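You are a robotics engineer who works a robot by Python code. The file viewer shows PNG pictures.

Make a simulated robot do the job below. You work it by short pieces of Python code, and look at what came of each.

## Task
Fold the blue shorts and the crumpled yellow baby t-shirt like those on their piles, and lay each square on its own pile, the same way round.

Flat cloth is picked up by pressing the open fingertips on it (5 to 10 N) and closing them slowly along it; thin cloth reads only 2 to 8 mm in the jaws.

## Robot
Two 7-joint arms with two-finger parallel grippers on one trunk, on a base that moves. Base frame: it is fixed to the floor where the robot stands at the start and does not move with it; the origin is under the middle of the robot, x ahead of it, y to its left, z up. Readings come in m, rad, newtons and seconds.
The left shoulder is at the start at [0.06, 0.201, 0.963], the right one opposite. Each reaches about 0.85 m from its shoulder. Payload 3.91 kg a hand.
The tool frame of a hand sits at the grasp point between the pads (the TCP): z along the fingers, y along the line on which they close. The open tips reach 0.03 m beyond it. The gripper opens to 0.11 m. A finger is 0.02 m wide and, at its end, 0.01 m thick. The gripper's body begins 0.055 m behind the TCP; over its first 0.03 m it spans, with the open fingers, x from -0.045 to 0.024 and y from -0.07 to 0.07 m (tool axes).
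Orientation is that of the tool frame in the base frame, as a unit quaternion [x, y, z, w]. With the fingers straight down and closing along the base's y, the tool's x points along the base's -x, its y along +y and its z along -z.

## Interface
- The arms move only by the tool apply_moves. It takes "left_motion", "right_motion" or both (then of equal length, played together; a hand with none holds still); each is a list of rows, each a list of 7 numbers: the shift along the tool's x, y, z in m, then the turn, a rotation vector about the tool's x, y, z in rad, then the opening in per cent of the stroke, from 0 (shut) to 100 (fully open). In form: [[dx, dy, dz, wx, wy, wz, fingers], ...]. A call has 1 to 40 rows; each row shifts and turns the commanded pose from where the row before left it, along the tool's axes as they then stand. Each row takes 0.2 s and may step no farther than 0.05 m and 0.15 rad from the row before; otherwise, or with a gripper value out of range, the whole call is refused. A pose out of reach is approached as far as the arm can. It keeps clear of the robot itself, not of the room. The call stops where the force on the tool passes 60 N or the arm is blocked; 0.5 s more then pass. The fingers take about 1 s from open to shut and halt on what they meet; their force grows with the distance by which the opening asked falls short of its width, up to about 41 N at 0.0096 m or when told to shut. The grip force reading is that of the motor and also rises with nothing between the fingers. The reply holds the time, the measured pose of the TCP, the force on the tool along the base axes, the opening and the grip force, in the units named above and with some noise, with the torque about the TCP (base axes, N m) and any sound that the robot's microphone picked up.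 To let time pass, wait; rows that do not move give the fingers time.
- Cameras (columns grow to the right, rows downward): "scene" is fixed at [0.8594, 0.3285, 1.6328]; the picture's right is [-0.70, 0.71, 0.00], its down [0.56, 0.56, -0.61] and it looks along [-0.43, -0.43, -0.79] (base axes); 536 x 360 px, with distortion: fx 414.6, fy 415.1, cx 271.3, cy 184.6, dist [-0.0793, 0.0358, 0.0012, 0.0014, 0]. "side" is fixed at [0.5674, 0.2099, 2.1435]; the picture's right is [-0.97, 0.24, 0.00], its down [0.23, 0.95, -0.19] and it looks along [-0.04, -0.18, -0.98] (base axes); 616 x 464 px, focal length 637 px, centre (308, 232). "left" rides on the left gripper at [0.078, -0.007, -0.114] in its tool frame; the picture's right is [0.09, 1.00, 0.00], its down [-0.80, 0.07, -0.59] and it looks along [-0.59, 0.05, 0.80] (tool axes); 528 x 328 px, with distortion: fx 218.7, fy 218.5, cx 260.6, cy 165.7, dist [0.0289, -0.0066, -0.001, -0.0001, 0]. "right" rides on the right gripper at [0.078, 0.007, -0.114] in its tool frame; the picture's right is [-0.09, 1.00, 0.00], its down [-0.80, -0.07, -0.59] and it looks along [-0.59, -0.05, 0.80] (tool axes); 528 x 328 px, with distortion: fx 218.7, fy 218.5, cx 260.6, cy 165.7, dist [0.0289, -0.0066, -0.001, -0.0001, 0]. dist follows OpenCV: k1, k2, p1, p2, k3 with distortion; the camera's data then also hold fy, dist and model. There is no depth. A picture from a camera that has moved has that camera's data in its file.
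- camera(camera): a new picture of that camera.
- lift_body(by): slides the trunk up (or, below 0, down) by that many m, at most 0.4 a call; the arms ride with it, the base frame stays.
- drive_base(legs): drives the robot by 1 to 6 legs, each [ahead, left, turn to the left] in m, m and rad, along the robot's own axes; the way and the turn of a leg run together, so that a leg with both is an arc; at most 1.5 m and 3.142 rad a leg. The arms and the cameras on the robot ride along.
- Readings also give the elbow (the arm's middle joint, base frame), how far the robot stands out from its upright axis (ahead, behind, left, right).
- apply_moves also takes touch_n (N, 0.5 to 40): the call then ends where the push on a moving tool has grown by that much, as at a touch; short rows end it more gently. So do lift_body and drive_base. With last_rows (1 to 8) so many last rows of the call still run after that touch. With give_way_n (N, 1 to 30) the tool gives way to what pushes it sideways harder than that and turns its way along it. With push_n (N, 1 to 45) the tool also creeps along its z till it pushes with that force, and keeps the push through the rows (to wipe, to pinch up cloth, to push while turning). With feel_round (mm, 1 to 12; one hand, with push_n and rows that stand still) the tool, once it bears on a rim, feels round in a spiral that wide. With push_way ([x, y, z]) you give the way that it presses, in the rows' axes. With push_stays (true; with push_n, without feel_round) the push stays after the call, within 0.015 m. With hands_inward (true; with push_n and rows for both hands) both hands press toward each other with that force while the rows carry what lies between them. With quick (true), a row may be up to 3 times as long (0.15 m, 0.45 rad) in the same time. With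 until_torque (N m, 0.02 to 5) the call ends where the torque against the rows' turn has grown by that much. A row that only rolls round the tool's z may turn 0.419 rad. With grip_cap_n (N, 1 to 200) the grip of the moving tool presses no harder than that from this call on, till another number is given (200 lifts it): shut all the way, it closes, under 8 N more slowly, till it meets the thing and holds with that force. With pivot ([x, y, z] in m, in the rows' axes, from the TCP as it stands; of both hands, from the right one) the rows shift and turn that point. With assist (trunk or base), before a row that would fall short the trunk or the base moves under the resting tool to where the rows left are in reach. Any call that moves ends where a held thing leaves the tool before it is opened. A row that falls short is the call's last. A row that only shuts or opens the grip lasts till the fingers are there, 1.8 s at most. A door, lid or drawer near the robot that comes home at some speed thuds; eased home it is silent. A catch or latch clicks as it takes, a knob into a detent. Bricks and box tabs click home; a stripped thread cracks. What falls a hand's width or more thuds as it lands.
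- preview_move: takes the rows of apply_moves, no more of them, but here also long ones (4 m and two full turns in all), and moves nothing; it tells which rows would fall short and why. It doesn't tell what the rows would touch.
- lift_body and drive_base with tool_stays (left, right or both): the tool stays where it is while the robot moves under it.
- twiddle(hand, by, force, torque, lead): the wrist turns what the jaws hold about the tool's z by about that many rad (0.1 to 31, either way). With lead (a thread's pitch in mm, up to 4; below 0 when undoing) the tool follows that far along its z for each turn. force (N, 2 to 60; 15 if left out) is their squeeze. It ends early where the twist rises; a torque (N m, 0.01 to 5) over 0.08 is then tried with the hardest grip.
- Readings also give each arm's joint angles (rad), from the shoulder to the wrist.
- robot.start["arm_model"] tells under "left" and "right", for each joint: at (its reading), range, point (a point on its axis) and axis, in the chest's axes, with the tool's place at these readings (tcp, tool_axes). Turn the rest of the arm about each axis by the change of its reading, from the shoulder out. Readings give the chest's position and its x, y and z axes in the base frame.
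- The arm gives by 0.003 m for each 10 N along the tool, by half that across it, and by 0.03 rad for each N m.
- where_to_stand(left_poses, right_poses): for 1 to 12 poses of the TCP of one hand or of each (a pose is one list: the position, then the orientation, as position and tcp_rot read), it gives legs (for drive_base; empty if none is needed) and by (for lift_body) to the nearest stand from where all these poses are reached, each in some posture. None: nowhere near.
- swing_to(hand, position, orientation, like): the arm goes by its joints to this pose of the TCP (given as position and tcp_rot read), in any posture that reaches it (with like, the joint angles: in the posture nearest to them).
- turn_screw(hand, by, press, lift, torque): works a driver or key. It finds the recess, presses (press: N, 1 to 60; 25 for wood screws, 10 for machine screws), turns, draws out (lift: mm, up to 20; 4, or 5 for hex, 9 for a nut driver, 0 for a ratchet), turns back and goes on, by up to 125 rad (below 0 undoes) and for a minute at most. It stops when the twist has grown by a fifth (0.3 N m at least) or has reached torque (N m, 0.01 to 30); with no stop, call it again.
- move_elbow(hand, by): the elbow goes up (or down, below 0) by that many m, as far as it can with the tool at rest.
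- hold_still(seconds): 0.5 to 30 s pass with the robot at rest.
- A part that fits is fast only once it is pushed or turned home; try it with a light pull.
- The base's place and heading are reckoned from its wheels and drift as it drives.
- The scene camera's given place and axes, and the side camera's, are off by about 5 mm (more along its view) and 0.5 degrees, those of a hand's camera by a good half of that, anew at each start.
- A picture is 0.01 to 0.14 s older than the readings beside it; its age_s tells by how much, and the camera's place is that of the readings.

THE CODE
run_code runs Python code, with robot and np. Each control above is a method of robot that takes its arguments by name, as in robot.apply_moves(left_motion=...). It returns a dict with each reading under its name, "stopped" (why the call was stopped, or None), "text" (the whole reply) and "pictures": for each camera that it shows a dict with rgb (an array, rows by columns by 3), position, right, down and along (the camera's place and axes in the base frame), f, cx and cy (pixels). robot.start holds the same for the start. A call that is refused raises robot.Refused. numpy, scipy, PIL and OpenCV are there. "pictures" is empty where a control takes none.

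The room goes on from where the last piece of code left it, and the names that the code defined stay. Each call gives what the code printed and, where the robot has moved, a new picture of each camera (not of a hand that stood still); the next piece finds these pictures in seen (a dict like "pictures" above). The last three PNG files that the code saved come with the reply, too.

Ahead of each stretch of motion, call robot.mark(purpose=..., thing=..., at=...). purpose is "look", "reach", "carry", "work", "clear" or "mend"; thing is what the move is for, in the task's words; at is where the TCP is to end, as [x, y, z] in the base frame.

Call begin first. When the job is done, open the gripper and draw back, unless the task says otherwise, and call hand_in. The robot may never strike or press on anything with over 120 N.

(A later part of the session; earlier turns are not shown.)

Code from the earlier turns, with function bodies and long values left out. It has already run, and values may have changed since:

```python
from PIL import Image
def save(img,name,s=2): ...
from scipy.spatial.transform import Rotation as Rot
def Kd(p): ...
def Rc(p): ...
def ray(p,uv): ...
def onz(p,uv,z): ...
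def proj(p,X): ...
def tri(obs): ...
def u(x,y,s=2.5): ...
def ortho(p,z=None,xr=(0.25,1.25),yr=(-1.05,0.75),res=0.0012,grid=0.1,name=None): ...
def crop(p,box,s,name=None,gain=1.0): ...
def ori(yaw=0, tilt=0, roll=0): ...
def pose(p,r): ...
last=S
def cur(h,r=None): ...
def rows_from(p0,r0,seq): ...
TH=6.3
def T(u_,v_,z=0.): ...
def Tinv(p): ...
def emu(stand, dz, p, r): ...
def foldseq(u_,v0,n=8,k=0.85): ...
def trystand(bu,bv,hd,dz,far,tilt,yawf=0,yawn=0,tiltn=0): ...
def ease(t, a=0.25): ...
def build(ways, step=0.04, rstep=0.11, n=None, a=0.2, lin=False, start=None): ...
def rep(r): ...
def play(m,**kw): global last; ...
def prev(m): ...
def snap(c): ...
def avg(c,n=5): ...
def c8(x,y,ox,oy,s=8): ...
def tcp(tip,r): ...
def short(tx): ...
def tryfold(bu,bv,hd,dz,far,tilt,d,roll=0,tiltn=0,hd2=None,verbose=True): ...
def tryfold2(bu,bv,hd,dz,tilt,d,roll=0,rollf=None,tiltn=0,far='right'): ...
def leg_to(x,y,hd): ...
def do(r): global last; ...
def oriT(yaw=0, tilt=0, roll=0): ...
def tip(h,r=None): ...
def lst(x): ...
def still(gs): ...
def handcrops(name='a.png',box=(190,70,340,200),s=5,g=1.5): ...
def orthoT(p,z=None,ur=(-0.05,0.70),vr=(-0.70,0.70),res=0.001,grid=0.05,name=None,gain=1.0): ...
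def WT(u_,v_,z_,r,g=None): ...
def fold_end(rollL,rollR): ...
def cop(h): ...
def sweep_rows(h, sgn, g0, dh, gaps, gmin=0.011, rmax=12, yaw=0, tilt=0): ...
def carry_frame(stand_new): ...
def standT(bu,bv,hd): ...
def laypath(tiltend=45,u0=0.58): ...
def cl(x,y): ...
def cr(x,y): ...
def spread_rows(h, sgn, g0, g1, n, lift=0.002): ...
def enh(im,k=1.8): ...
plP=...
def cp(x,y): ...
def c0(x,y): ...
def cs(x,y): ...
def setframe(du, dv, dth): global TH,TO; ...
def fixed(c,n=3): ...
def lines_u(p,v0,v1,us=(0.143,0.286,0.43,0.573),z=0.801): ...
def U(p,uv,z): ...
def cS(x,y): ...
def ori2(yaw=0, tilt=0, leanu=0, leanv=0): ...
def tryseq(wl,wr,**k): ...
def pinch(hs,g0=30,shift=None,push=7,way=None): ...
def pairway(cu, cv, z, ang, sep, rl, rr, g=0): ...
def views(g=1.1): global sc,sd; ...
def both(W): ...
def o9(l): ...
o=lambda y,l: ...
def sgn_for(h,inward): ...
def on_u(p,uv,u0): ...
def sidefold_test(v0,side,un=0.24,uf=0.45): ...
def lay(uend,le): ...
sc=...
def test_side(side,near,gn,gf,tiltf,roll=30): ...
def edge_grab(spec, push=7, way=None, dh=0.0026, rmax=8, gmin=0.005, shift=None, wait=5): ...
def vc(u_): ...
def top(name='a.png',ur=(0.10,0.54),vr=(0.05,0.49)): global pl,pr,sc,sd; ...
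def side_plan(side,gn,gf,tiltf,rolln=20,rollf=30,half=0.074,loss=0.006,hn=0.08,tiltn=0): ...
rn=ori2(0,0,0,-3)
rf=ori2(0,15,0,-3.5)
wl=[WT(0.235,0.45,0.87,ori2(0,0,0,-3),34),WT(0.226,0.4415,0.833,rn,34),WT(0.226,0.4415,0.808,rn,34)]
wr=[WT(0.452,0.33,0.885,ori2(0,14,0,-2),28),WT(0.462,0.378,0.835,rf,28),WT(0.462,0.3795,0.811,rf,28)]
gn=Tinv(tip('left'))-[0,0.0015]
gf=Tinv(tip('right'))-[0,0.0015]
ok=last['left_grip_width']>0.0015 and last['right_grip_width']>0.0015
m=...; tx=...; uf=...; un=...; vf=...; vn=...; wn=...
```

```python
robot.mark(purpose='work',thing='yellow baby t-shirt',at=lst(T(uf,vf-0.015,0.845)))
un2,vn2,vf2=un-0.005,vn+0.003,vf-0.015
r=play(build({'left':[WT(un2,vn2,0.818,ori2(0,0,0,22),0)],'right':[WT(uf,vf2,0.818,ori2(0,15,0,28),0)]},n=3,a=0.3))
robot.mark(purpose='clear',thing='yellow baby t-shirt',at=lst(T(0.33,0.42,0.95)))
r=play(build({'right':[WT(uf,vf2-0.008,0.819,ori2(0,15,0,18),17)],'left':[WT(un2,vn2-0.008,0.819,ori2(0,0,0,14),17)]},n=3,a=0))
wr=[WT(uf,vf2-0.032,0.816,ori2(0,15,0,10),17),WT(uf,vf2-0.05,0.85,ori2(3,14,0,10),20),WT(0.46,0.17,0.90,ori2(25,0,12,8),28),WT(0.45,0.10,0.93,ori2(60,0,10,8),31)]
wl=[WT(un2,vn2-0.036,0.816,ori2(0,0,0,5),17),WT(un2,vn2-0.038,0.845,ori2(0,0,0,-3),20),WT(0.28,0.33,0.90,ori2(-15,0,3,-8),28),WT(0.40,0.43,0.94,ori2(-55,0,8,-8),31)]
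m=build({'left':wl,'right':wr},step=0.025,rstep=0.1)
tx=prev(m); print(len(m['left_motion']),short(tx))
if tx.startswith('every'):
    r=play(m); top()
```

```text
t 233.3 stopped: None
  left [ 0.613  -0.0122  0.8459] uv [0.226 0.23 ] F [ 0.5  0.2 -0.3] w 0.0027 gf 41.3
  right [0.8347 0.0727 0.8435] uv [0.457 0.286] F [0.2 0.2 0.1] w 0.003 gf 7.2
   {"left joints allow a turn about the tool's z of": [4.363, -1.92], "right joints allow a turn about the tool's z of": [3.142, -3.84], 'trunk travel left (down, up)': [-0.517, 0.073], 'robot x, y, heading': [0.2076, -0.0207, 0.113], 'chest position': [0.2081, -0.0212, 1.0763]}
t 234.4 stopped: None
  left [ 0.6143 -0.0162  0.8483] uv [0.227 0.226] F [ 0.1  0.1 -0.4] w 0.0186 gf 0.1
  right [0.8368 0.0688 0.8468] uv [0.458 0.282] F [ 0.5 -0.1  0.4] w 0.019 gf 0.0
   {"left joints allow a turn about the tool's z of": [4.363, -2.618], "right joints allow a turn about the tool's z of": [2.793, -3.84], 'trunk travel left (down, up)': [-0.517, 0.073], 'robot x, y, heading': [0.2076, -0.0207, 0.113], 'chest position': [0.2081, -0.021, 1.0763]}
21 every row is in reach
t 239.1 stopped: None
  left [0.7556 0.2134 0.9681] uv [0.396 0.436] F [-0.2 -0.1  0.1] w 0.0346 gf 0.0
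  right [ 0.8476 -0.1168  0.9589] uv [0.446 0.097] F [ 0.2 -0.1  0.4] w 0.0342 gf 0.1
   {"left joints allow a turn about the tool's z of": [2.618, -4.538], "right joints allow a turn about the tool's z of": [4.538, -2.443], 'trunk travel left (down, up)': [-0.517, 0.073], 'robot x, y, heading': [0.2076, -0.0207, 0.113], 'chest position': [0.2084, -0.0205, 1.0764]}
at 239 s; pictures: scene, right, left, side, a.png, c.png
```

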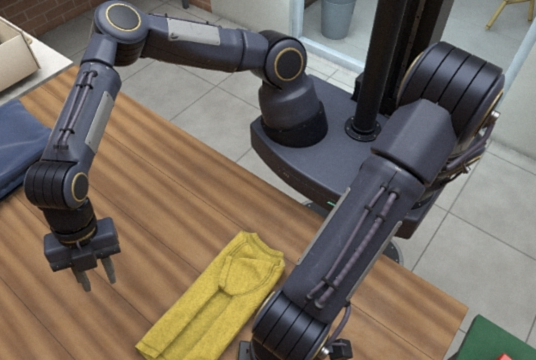

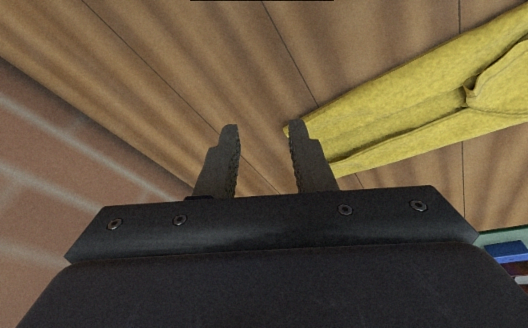

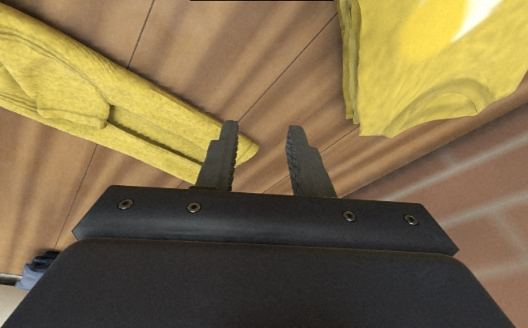

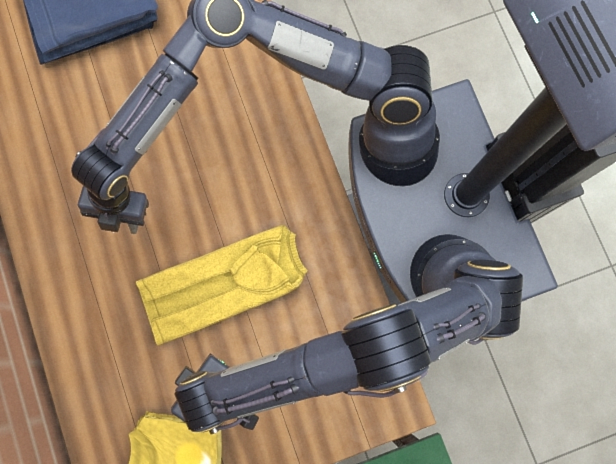

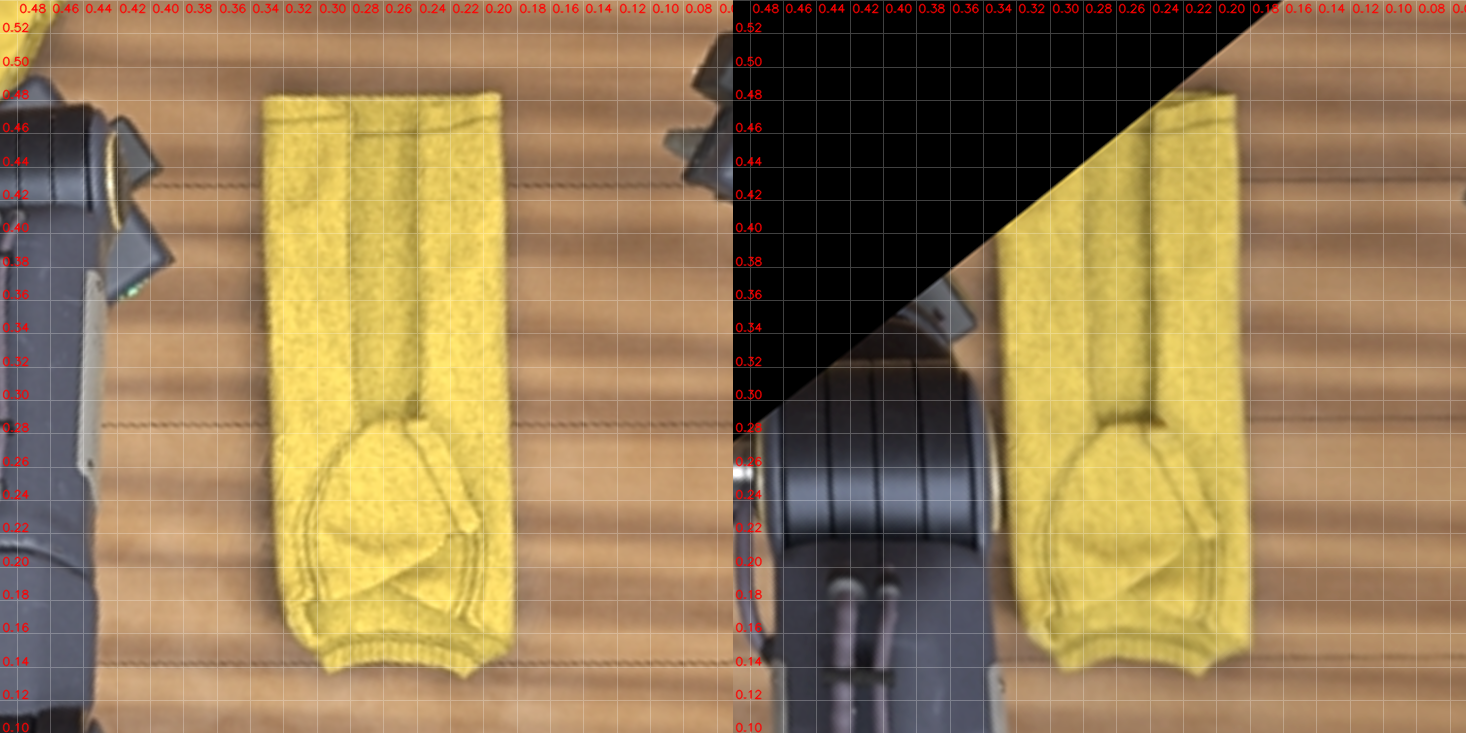

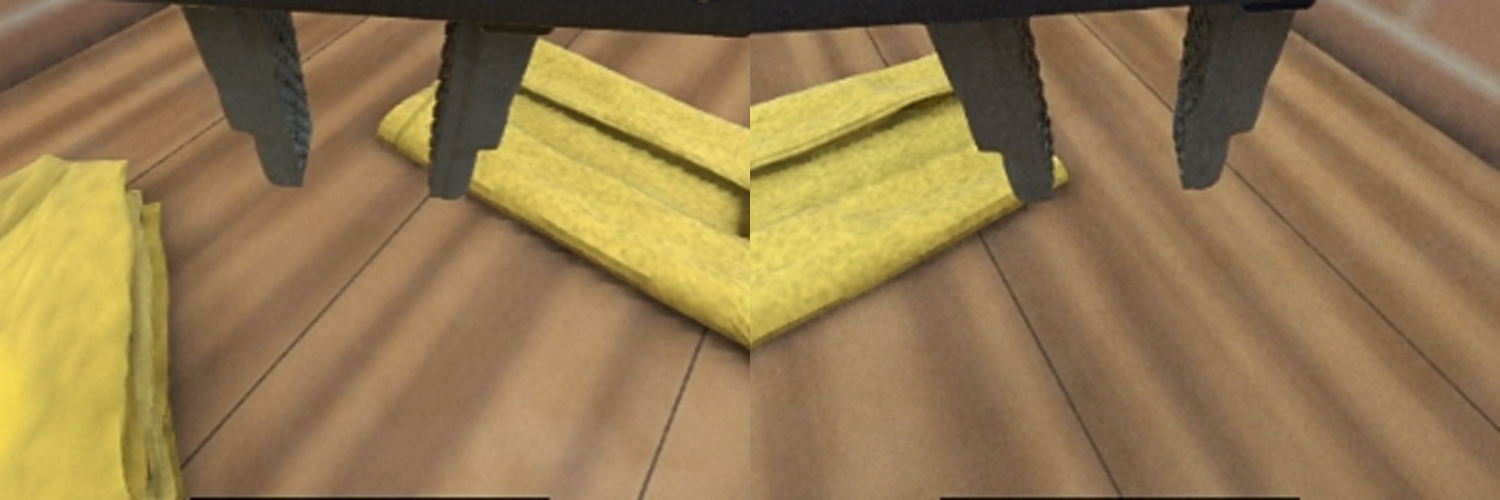

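```python
def oh(h,leanu,out=12,yaw=0):
    # jaws closing along the shirt's length, camera outward, wrist leaning outward
    base=ori(-90 if h=='left' else 90,0)
    s=-1 if h=='left' else 1
    return Rot.from_euler('z',TH+yaw,degrees=True)*Rot.from_euler('y',-leanu,degrees=True)*Rot.from_euler('x',s*out,degrees=True)*base
def hw(cu,cv,z,leanu,g,sep=0.096,yaw=1.4,out=12):
    return pairway(cu,cv,z,yaw,sep,oh('left',leanu,out,yaw),oh('right',leanu,out,yaw),g)
A=[hw(0.470,0.261,0.875,-2,28,sep=0.16),hw(0.476,0.261,0.835,-6,28),hw(0.476,0.261,0.813,-6,28)]
F=[hw(0.462,0.261,0.806,-10,0),hw(0.43,0.260,0.87,-8,0),hw(0.32,0.258,0.93,5,0),hw(0.21,0.255,0.885,22,0),hw(0.164,0.254,0.826,28,0),hw(0.13,0.254,0.822,12,20)]
for out in (12,):
    print(tryseq([w[0] for w in A+F],[w[1] for w in A+F]))
m=build(both(A),step=0.025,rstep=0.11)
tx=prev(m); print(len(m['left_motion']),short(tx))
if tx.startswith('every'):
    robot.mark(purpose='reach',thing='yellow baby t-shirt',at=lst(A[-1][0][0]-[0,0,0.006]))
    r=play(m)
    print(Tinv(tip('left')),Tinv(tip('right')),tip('left')[2],tip('right')[2])
    handcrops(box=(170,50,360,200),s=4,g=1.1)
```

```text
every row is in reach
11 every row is in reach
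t 242.4 stopped: None
  left [0.8519 0.1027 0.842 ] uv [0.478 0.314] F [-0.1 -0.2  0.2] w 0.0315 gf 0.0
  right [ 0.8676 -0.0031  0.8428] uv [0.48  0.207] F [0.  0.1 0.2] w 0.0312 gf 0.1
   {"left joints allow a turn about the tool's z of": [1.745, -4.538], "right joints allow a turn about the tool's z of": [4.363, -1.745], 'trunk travel left (down, up)': [-0.517, 0.073], 'robot x, y, heading': [0.2076, -0.0207, 0.113], 'chest position': [0.2091, -0.0203, 1.0763]}
[0.47477641 0.3074614 ] [0.47648693 0.21306661] 0.8128197193580525 0.8136370265582277
at 242 s; pictures: scene, right, left, side, a.png
```

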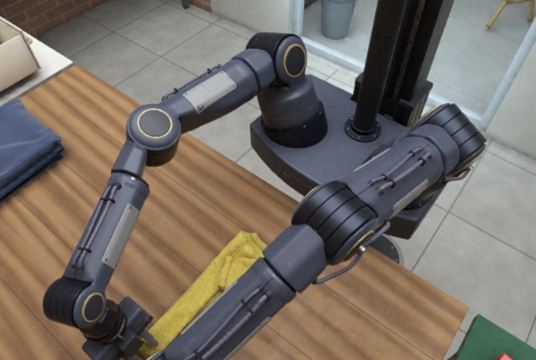

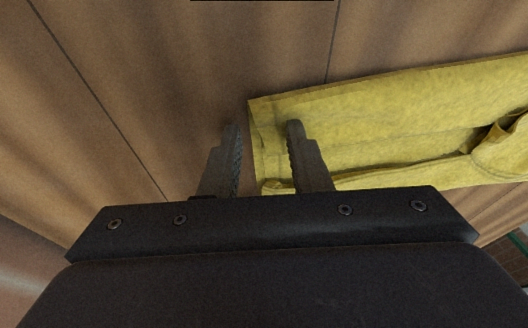

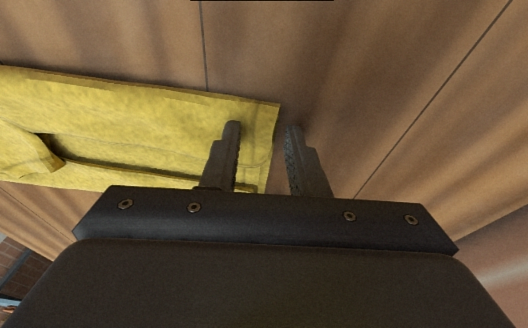

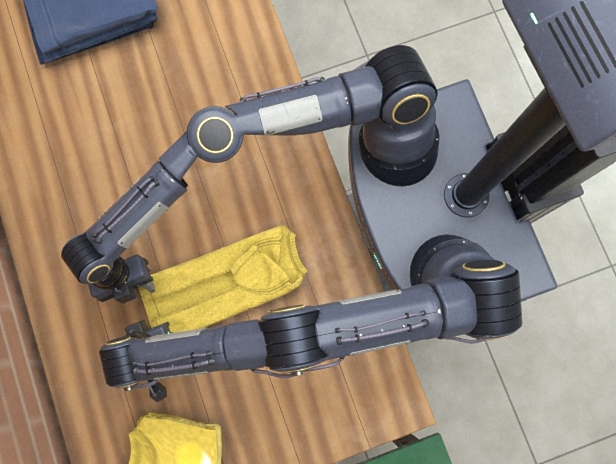

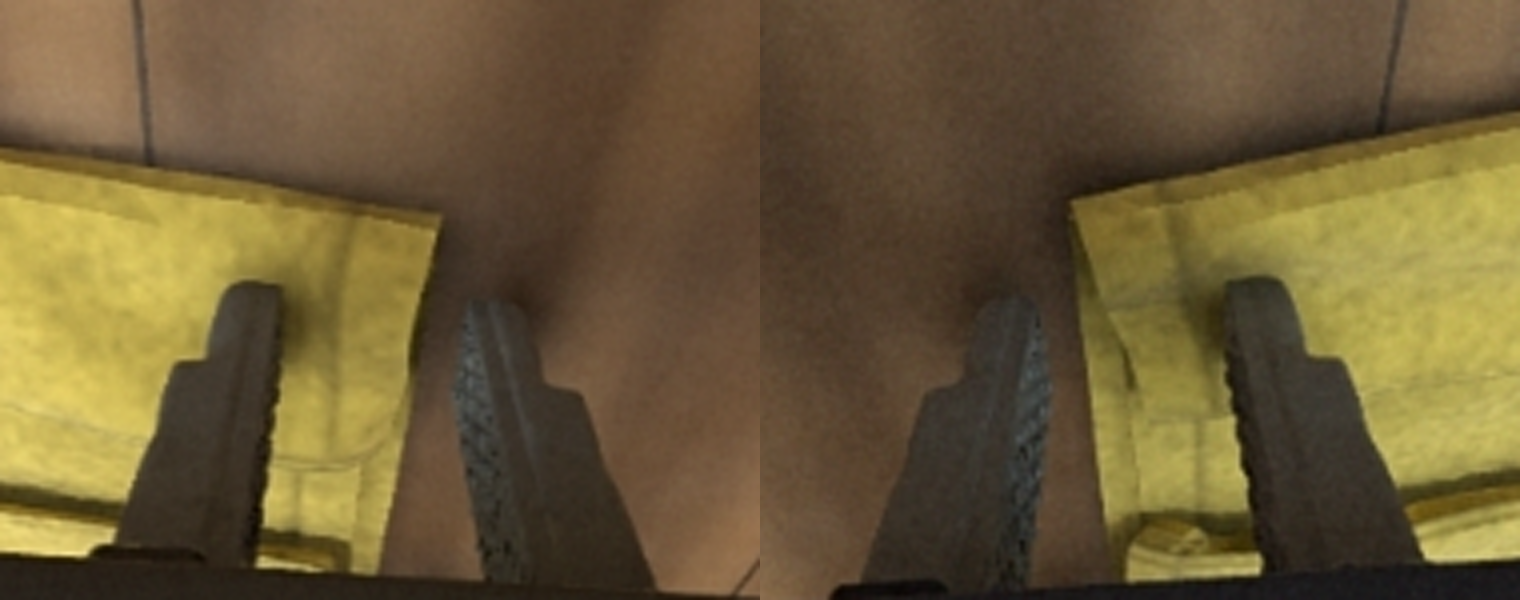

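```python
robot.mark(purpose='work',thing='yellow baby t-shirt',at=lst(T(0.464,0.31,0.835)))
r=edge_grab({'left':((-1,0),0.0308),'right':((-1,0),0.0308)},way=[0.2,0,0.98],dh=0.0045,rmax=12,gmin=0.007,shift={'right':(-0.001,0)})
handcrops(box=(170,50,360,200),s=4,g=1.1);
```

```text
t 250.3 stopped: None
  left [0.8426 0.102  0.834 ] uv [0.468 0.314] F [ 1.6 -0.5  6.8] w 0.0049 gf 6.2
  right [ 0.8571 -0.0053  0.8342] uv [0.469 0.206] F [-0.5  0.3  8. ] w 0.0049 gf 5.2
   {"left joints allow a turn about the tool's z of": [1.745, -4.363], "right joints allow a turn about the tool's z of": [4.363, -1.745], 'trunk travel left (down, up)': [-0.517, 0.073], 'robot x, y, heading': [0.2076, -0.0207, 0.113], 'chest position': [0.2081, -0.0203, 1.0764]}
left tip [0.4625 0.3079] 0.8053
right tip [0.463  0.2123] 0.8055
at 250 s; pictures: scene, right, left, side, a.png
```

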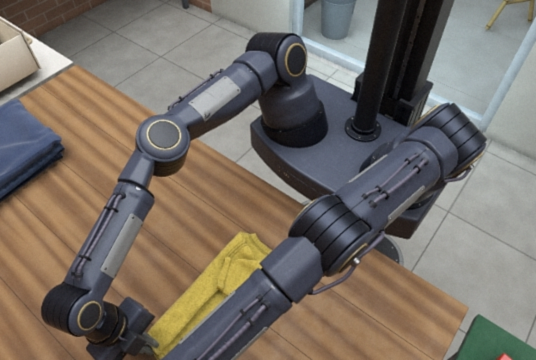

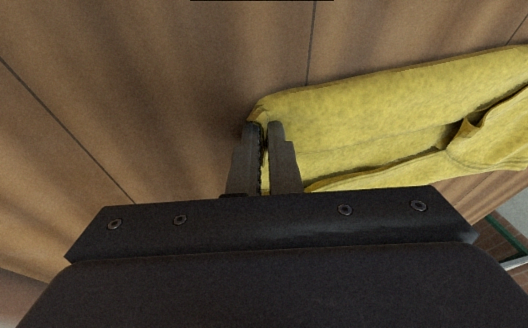

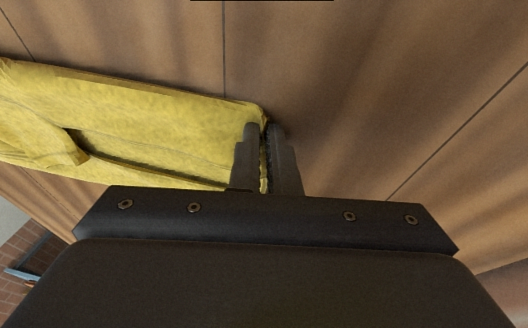

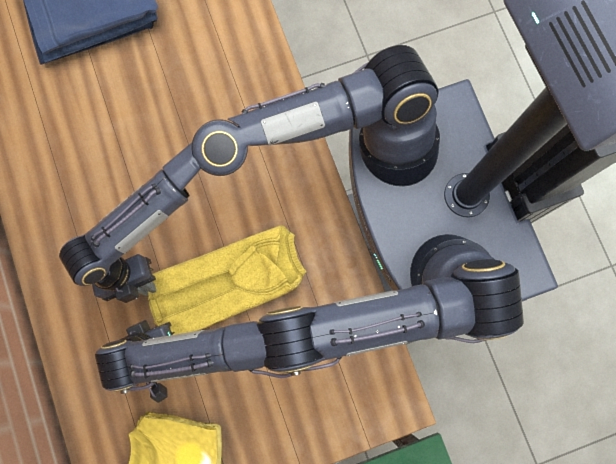

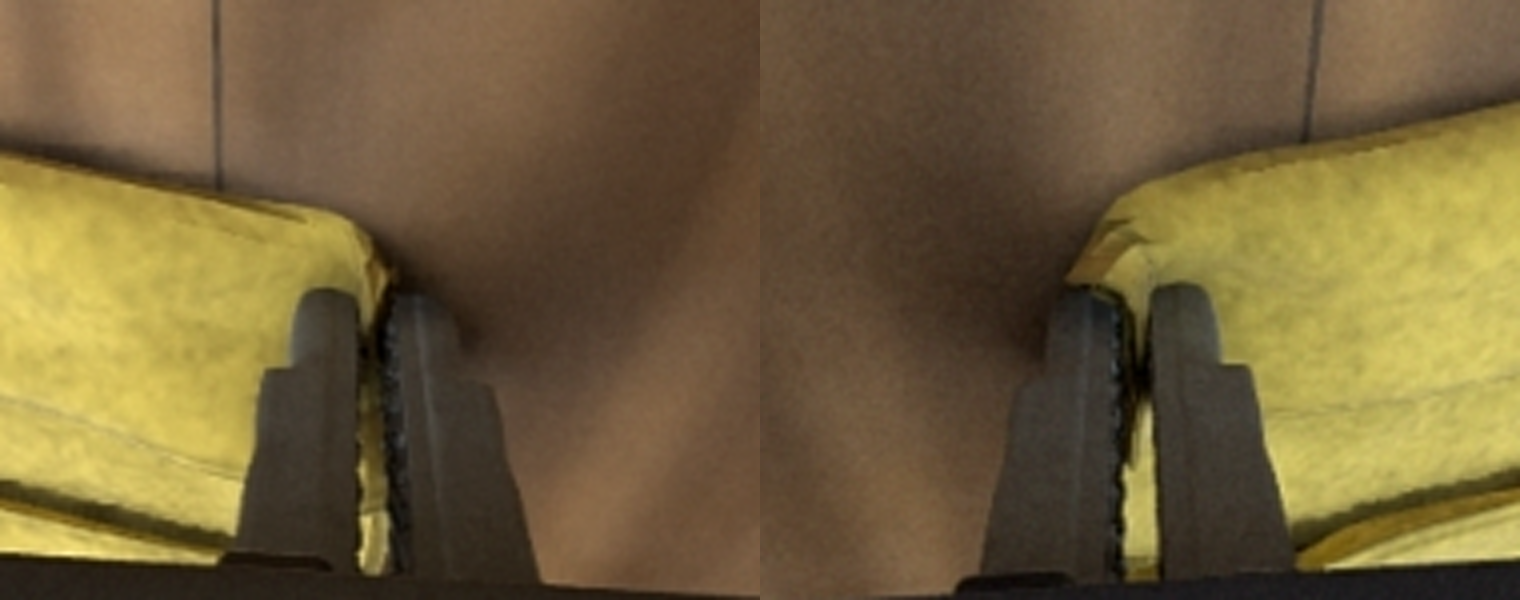

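```python
F=[hw(0.437,0.2598,0.868,-8,0),hw(0.33,0.258,0.932,4,0),hw(0.225,0.2555,0.90,20,0),hw(0.180,0.2545,0.855,27,0),hw(0.167,0.254,0.828,28,0)]
m=build(both(F),step=0.02,rstep=0.07)
tx=prev(m); print(len(m['left_motion']),short(tx))
if tx.startswith('every'):
    robot.mark(purpose='work',thing='yellow baby t-shirt',at=lst(F[-1][0][0]))
    r=play(m); top(ur=(0.06,0.42),vr=(0.08,0.44))
```

```text
26 every row is in reach
t 256.6 stopped: None
  left [0.5286 0.0549 0.8519] uv [0.151 0.307] F [ 0.5 -0.4  0.2] w 0.0049 gf 4.3
  right [ 0.5451 -0.0513  0.8507] uv [0.154 0.2  ] F [0.4 0.1 0.5] w 0.0034 gf 40.4
   {"left joints allow a turn about the tool's z of": [2.967, -1.047], "right joints allow a turn about the tool's z of": [3.316, -4.538], 'trunk travel left (down, up)': [-0.517, 0.073], 'robot x, y, heading': [0.2076, -0.0207, 0.113], 'chest position': [0.2073, -0.021, 1.0775]}
at 258 s; pictures: scene, right, left, side, a.png, c.png
```

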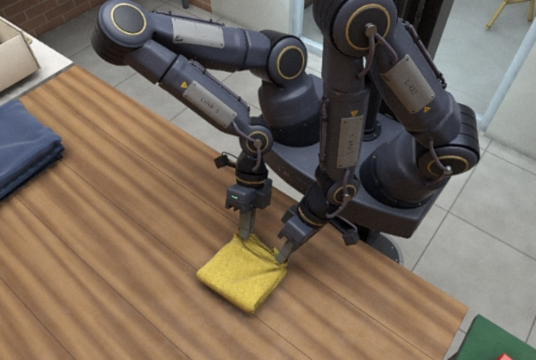

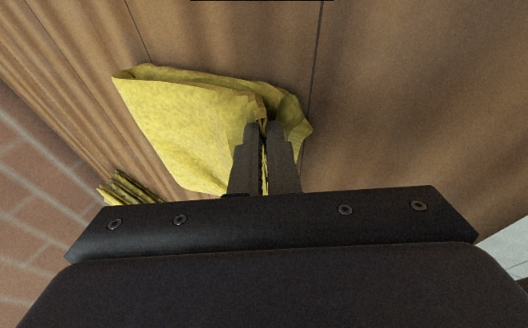

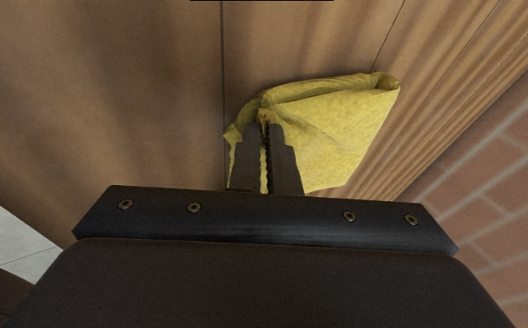

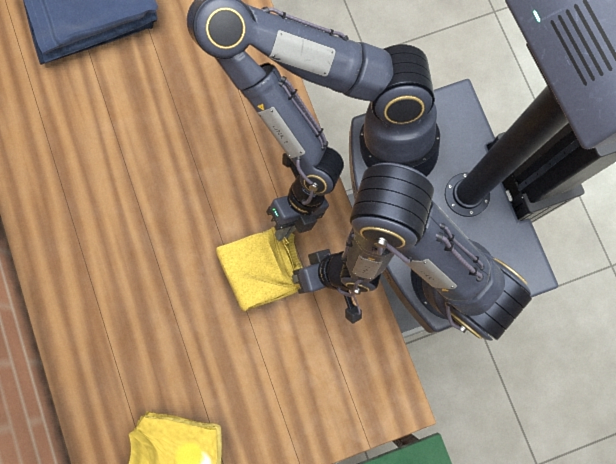

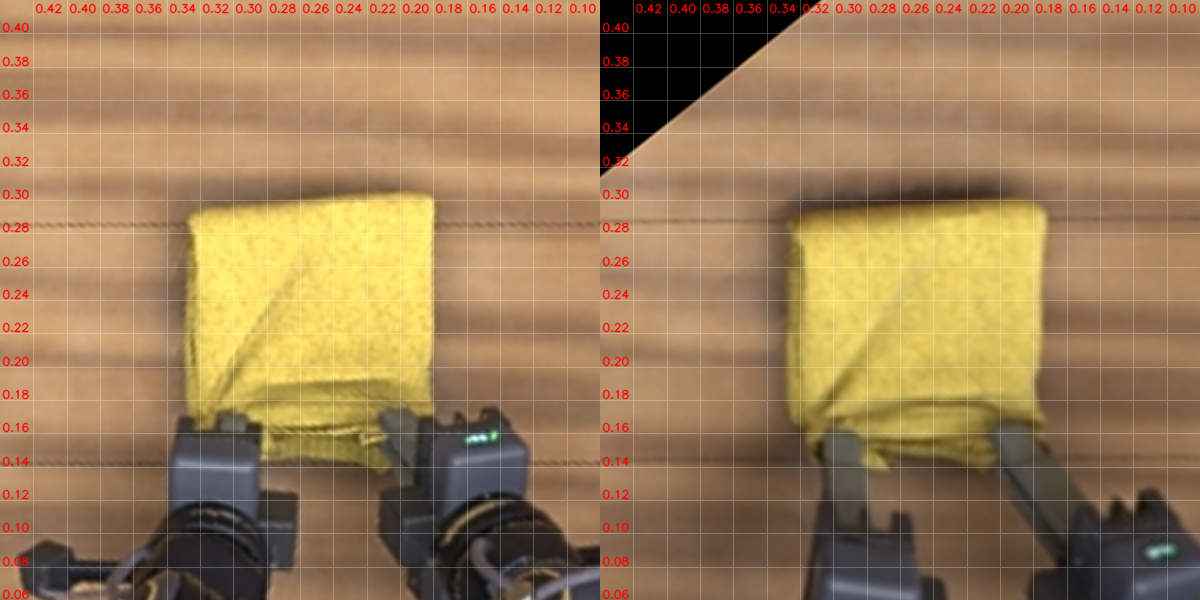

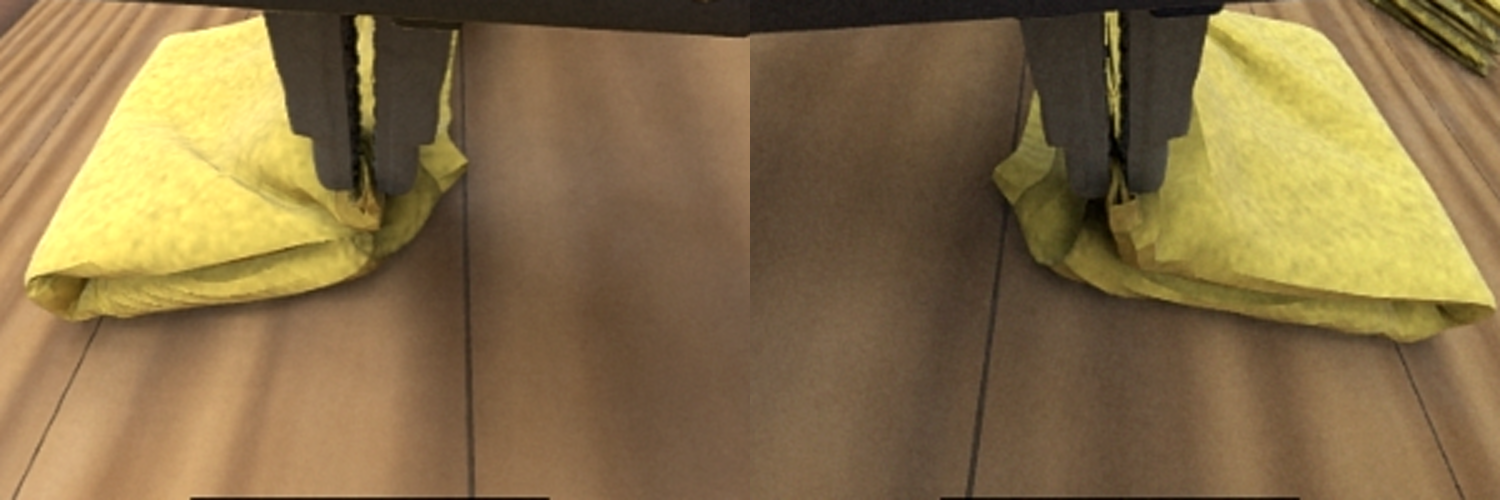

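```python
import inspect,time
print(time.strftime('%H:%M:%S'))
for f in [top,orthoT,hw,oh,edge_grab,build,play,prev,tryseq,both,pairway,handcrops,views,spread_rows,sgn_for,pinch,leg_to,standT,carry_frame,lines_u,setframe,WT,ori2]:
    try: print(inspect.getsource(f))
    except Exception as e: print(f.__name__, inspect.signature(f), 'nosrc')
print(Tinv(tip('left')),Tinv(tip('right')))
top('now',(0.05,0.45),(0.05,0.45))
```

```text
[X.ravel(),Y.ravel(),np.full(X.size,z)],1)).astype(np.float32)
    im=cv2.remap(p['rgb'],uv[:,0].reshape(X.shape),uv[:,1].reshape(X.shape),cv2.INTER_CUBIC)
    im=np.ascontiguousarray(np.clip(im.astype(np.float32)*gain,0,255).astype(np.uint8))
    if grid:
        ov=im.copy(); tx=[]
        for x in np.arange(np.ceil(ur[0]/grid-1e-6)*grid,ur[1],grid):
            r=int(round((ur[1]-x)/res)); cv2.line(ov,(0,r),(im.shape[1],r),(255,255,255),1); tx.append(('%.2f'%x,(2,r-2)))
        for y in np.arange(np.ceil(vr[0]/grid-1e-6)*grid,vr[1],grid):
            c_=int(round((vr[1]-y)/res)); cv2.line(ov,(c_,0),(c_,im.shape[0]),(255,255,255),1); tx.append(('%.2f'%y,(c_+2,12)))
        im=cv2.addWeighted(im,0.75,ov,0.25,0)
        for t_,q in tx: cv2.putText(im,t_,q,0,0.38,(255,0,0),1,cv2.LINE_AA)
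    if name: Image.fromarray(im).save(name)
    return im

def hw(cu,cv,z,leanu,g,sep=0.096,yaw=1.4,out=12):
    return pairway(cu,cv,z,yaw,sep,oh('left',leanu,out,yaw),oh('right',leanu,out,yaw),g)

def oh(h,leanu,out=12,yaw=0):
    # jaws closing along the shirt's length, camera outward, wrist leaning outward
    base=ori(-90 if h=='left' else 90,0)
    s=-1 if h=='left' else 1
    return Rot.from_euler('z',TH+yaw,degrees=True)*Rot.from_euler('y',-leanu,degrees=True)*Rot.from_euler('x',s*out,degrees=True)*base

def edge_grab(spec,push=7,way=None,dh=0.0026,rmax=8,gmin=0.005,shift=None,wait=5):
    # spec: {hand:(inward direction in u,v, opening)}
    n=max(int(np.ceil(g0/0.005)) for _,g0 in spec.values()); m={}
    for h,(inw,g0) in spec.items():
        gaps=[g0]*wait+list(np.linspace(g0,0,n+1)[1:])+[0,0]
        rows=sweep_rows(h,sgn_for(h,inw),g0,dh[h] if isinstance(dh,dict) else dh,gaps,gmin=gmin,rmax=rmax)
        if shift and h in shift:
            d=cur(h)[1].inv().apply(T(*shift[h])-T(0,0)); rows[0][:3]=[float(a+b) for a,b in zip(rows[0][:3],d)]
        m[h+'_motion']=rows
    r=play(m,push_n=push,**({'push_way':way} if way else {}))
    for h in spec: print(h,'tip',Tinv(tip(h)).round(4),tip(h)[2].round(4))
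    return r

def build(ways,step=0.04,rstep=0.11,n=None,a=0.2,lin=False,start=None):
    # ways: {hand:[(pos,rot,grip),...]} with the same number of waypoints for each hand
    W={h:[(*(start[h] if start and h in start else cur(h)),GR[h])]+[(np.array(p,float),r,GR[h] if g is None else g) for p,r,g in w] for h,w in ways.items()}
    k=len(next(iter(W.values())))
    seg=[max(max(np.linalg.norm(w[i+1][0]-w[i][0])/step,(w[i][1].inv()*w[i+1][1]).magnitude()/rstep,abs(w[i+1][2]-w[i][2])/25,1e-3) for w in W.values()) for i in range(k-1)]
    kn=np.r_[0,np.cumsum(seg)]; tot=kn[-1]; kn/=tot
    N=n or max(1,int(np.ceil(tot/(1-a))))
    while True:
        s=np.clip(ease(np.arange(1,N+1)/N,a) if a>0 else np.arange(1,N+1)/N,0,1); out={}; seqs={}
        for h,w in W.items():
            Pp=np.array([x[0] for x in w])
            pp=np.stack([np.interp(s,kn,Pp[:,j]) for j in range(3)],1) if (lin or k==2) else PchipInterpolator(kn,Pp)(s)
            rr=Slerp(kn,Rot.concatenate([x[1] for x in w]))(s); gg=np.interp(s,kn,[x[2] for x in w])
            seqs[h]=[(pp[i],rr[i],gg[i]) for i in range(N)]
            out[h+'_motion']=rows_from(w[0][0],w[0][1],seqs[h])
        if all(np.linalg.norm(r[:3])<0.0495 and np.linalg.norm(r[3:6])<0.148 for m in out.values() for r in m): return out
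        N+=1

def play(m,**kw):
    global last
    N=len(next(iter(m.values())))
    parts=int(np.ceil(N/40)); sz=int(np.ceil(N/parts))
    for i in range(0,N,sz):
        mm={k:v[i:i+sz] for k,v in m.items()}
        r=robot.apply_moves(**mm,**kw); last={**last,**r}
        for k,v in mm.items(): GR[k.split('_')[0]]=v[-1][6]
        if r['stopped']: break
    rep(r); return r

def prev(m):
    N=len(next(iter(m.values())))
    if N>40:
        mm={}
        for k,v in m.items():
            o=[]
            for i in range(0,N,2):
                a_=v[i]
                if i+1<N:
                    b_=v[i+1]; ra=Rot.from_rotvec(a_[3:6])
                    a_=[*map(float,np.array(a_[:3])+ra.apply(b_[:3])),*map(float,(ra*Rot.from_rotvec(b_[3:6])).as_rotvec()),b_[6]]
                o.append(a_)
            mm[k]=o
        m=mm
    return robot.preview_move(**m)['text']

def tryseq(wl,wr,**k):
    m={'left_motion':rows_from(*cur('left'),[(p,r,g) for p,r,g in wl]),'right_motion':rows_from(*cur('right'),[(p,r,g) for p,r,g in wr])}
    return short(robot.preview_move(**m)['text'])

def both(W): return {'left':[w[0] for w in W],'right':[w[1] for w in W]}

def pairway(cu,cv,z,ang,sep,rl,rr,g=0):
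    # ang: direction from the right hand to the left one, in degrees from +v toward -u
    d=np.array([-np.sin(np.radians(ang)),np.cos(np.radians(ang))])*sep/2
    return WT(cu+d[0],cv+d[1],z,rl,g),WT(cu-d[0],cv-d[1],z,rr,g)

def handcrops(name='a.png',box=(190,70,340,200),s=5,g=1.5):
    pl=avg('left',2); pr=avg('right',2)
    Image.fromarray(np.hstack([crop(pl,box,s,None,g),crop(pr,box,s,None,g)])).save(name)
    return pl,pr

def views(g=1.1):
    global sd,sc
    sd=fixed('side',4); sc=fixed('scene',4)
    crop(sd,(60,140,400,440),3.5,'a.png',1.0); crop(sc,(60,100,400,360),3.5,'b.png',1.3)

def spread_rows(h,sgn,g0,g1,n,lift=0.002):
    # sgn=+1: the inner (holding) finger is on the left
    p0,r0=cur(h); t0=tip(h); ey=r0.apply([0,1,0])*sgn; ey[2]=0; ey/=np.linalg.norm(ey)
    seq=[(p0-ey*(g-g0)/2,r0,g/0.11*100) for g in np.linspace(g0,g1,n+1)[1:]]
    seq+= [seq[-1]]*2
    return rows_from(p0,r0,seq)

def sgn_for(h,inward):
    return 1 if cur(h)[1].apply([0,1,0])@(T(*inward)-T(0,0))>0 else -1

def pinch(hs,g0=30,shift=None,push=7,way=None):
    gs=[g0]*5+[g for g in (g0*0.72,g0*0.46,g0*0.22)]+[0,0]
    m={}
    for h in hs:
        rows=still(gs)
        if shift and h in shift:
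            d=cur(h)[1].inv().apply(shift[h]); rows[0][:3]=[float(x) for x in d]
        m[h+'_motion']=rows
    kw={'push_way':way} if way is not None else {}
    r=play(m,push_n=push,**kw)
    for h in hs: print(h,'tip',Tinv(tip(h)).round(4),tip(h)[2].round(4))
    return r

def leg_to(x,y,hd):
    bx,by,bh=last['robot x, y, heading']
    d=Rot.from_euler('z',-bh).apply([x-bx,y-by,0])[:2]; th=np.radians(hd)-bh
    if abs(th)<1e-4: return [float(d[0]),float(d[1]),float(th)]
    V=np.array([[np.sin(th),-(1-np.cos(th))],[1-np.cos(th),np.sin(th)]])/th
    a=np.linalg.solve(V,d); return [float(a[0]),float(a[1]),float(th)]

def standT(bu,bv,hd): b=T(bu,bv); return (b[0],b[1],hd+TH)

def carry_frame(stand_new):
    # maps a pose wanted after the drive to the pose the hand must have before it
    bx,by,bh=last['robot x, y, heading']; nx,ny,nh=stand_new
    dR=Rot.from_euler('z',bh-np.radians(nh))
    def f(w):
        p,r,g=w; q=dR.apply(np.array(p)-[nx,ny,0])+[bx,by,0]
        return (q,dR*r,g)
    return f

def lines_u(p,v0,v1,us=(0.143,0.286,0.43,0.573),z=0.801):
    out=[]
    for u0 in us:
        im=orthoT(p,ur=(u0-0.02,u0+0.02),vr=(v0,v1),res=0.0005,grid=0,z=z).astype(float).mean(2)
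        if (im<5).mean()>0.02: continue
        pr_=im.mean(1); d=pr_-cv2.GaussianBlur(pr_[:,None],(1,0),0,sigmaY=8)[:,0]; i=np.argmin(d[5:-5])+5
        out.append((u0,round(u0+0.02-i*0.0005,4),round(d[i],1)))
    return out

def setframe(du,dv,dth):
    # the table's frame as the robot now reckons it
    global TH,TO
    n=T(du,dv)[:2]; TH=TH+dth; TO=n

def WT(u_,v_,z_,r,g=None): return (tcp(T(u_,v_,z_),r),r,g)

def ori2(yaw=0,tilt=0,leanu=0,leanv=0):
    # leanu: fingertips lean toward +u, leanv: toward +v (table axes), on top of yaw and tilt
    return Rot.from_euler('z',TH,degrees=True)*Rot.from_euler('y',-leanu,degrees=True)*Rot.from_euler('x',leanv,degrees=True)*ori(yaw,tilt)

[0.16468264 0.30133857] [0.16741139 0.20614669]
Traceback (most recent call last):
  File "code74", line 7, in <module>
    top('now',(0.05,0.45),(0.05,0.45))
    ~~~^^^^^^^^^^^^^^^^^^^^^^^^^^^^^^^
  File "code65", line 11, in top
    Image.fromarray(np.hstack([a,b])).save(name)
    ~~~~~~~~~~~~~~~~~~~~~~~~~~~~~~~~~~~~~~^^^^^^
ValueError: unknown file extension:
at 261 s; pictures: none, as the robot has not moved
```

```python
top('a.png',(0.05,0.45),(0.05,0.45))
pl=avg('left',2); pr=avg('right',2)
Image.fromarray(np.hstack([pl['rgb'],pr['rgb']]).astype(np.uint8)).resize((2112,656)).save('b.png')
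orthoT(plP,ur=(0.35,0.68),vr=(0.40,0.72),res=0.0003,grid=0.02,z=0.85,name='c.png');
```

```text
at 261 s; pictures: a.png, c.png
```

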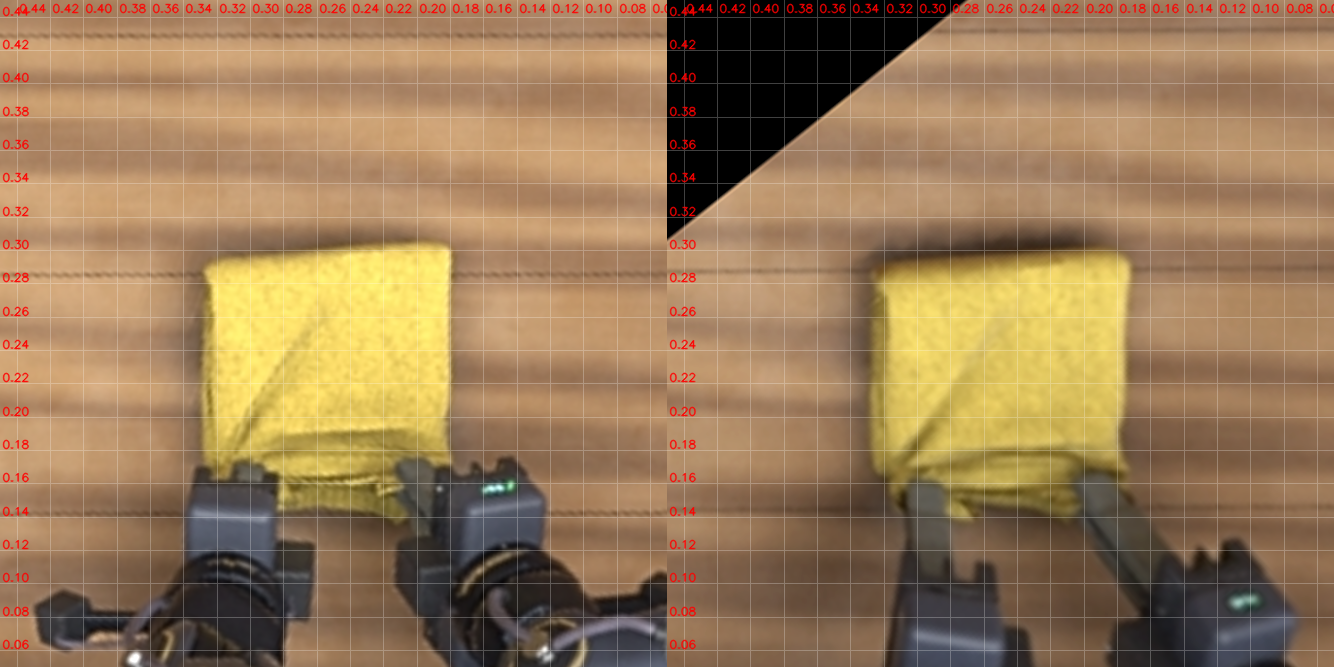

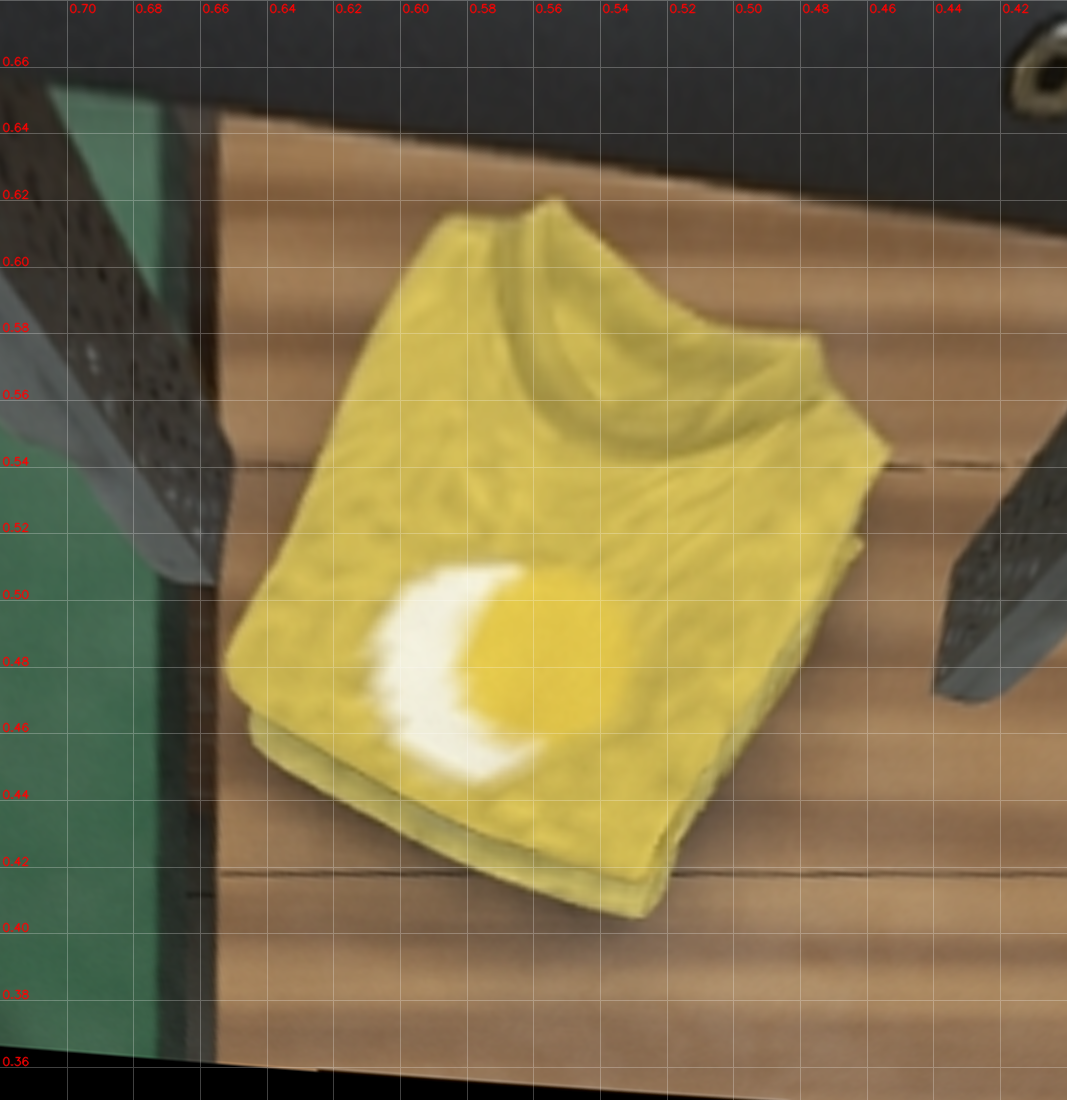

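```python
import os
print(os.getcwd())
Image.fromarray(np.hstack([crop(pl,(110,0,410,260),3,None,1.1),crop(pr,(110,0,410,260),3,None,1.1)])).save('h1.png')
crop(sc,(60,100,400,360),3.5,'h2.png',1.2)
for k in ('left','right'):
    p=pl if k=='left' else pr
    print(k,Tinv(np.array(p['position'])),p['position'][2])
print(last['text'])
```

```text
/workdir/runs/start0
left [0.09817615 0.40577456] 0.9323
right [0.10624237 0.09870977] 0.9316
time_s: 256.6
left_position: [0.5286, 0.0549, 0.8519]
left_tcp_rot: [0.649, 0.715, 0.116, 0.231]
left_ft_force: [0.5, -0.4, 0.2]
left_moment: [0.01, 0.04, 0.01]
left_grip_width: 0.0049
left_finger_force: 4.3
left_joint angles: [-1.012, 0.965, -0.499, 2.463, 0.035, -0.504, -0.937]
left_elbow: [0.407, 0.048, 1.335]
right_position: [0.5451, -0.0513, 0.8507]
right_tcp_rot: [0.749, -0.61, 0.081, -0.246]
right_ft_force: [0.4, 0.1, 0.5]
right_moment: [-0.05, 0.13, 0.04]
right_grip_width: 0.0034
right_finger_force: 40.4
right_joint angles: [0.278, 0.991, 0.649, 2.499, -2.372, 0.965, 0.698]
right_elbow: [0.573, -0.319, 1.221]
left joints allow a turn about the tool's z of: [2.967, -1.047]
right joints allow a turn about the tool's z of: [3.316, -4.538]
trunk travel left (down, up): [-0.517, 0.073]
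robot x, y, heading: [0.2076, -0.0207, 0.113]
stands out: [0.4, 0.29, 0.3, 0.42]
chest position: [0.2073, -0.021, 1.0775]
chest axes: [[0.9937, 0.1116, -0.0016], [-0.1116, 0.9937, 0.0006], [0.0017, -0.0004, 1.0]]
at 261 s; pictures: h1.png, h2.png
```

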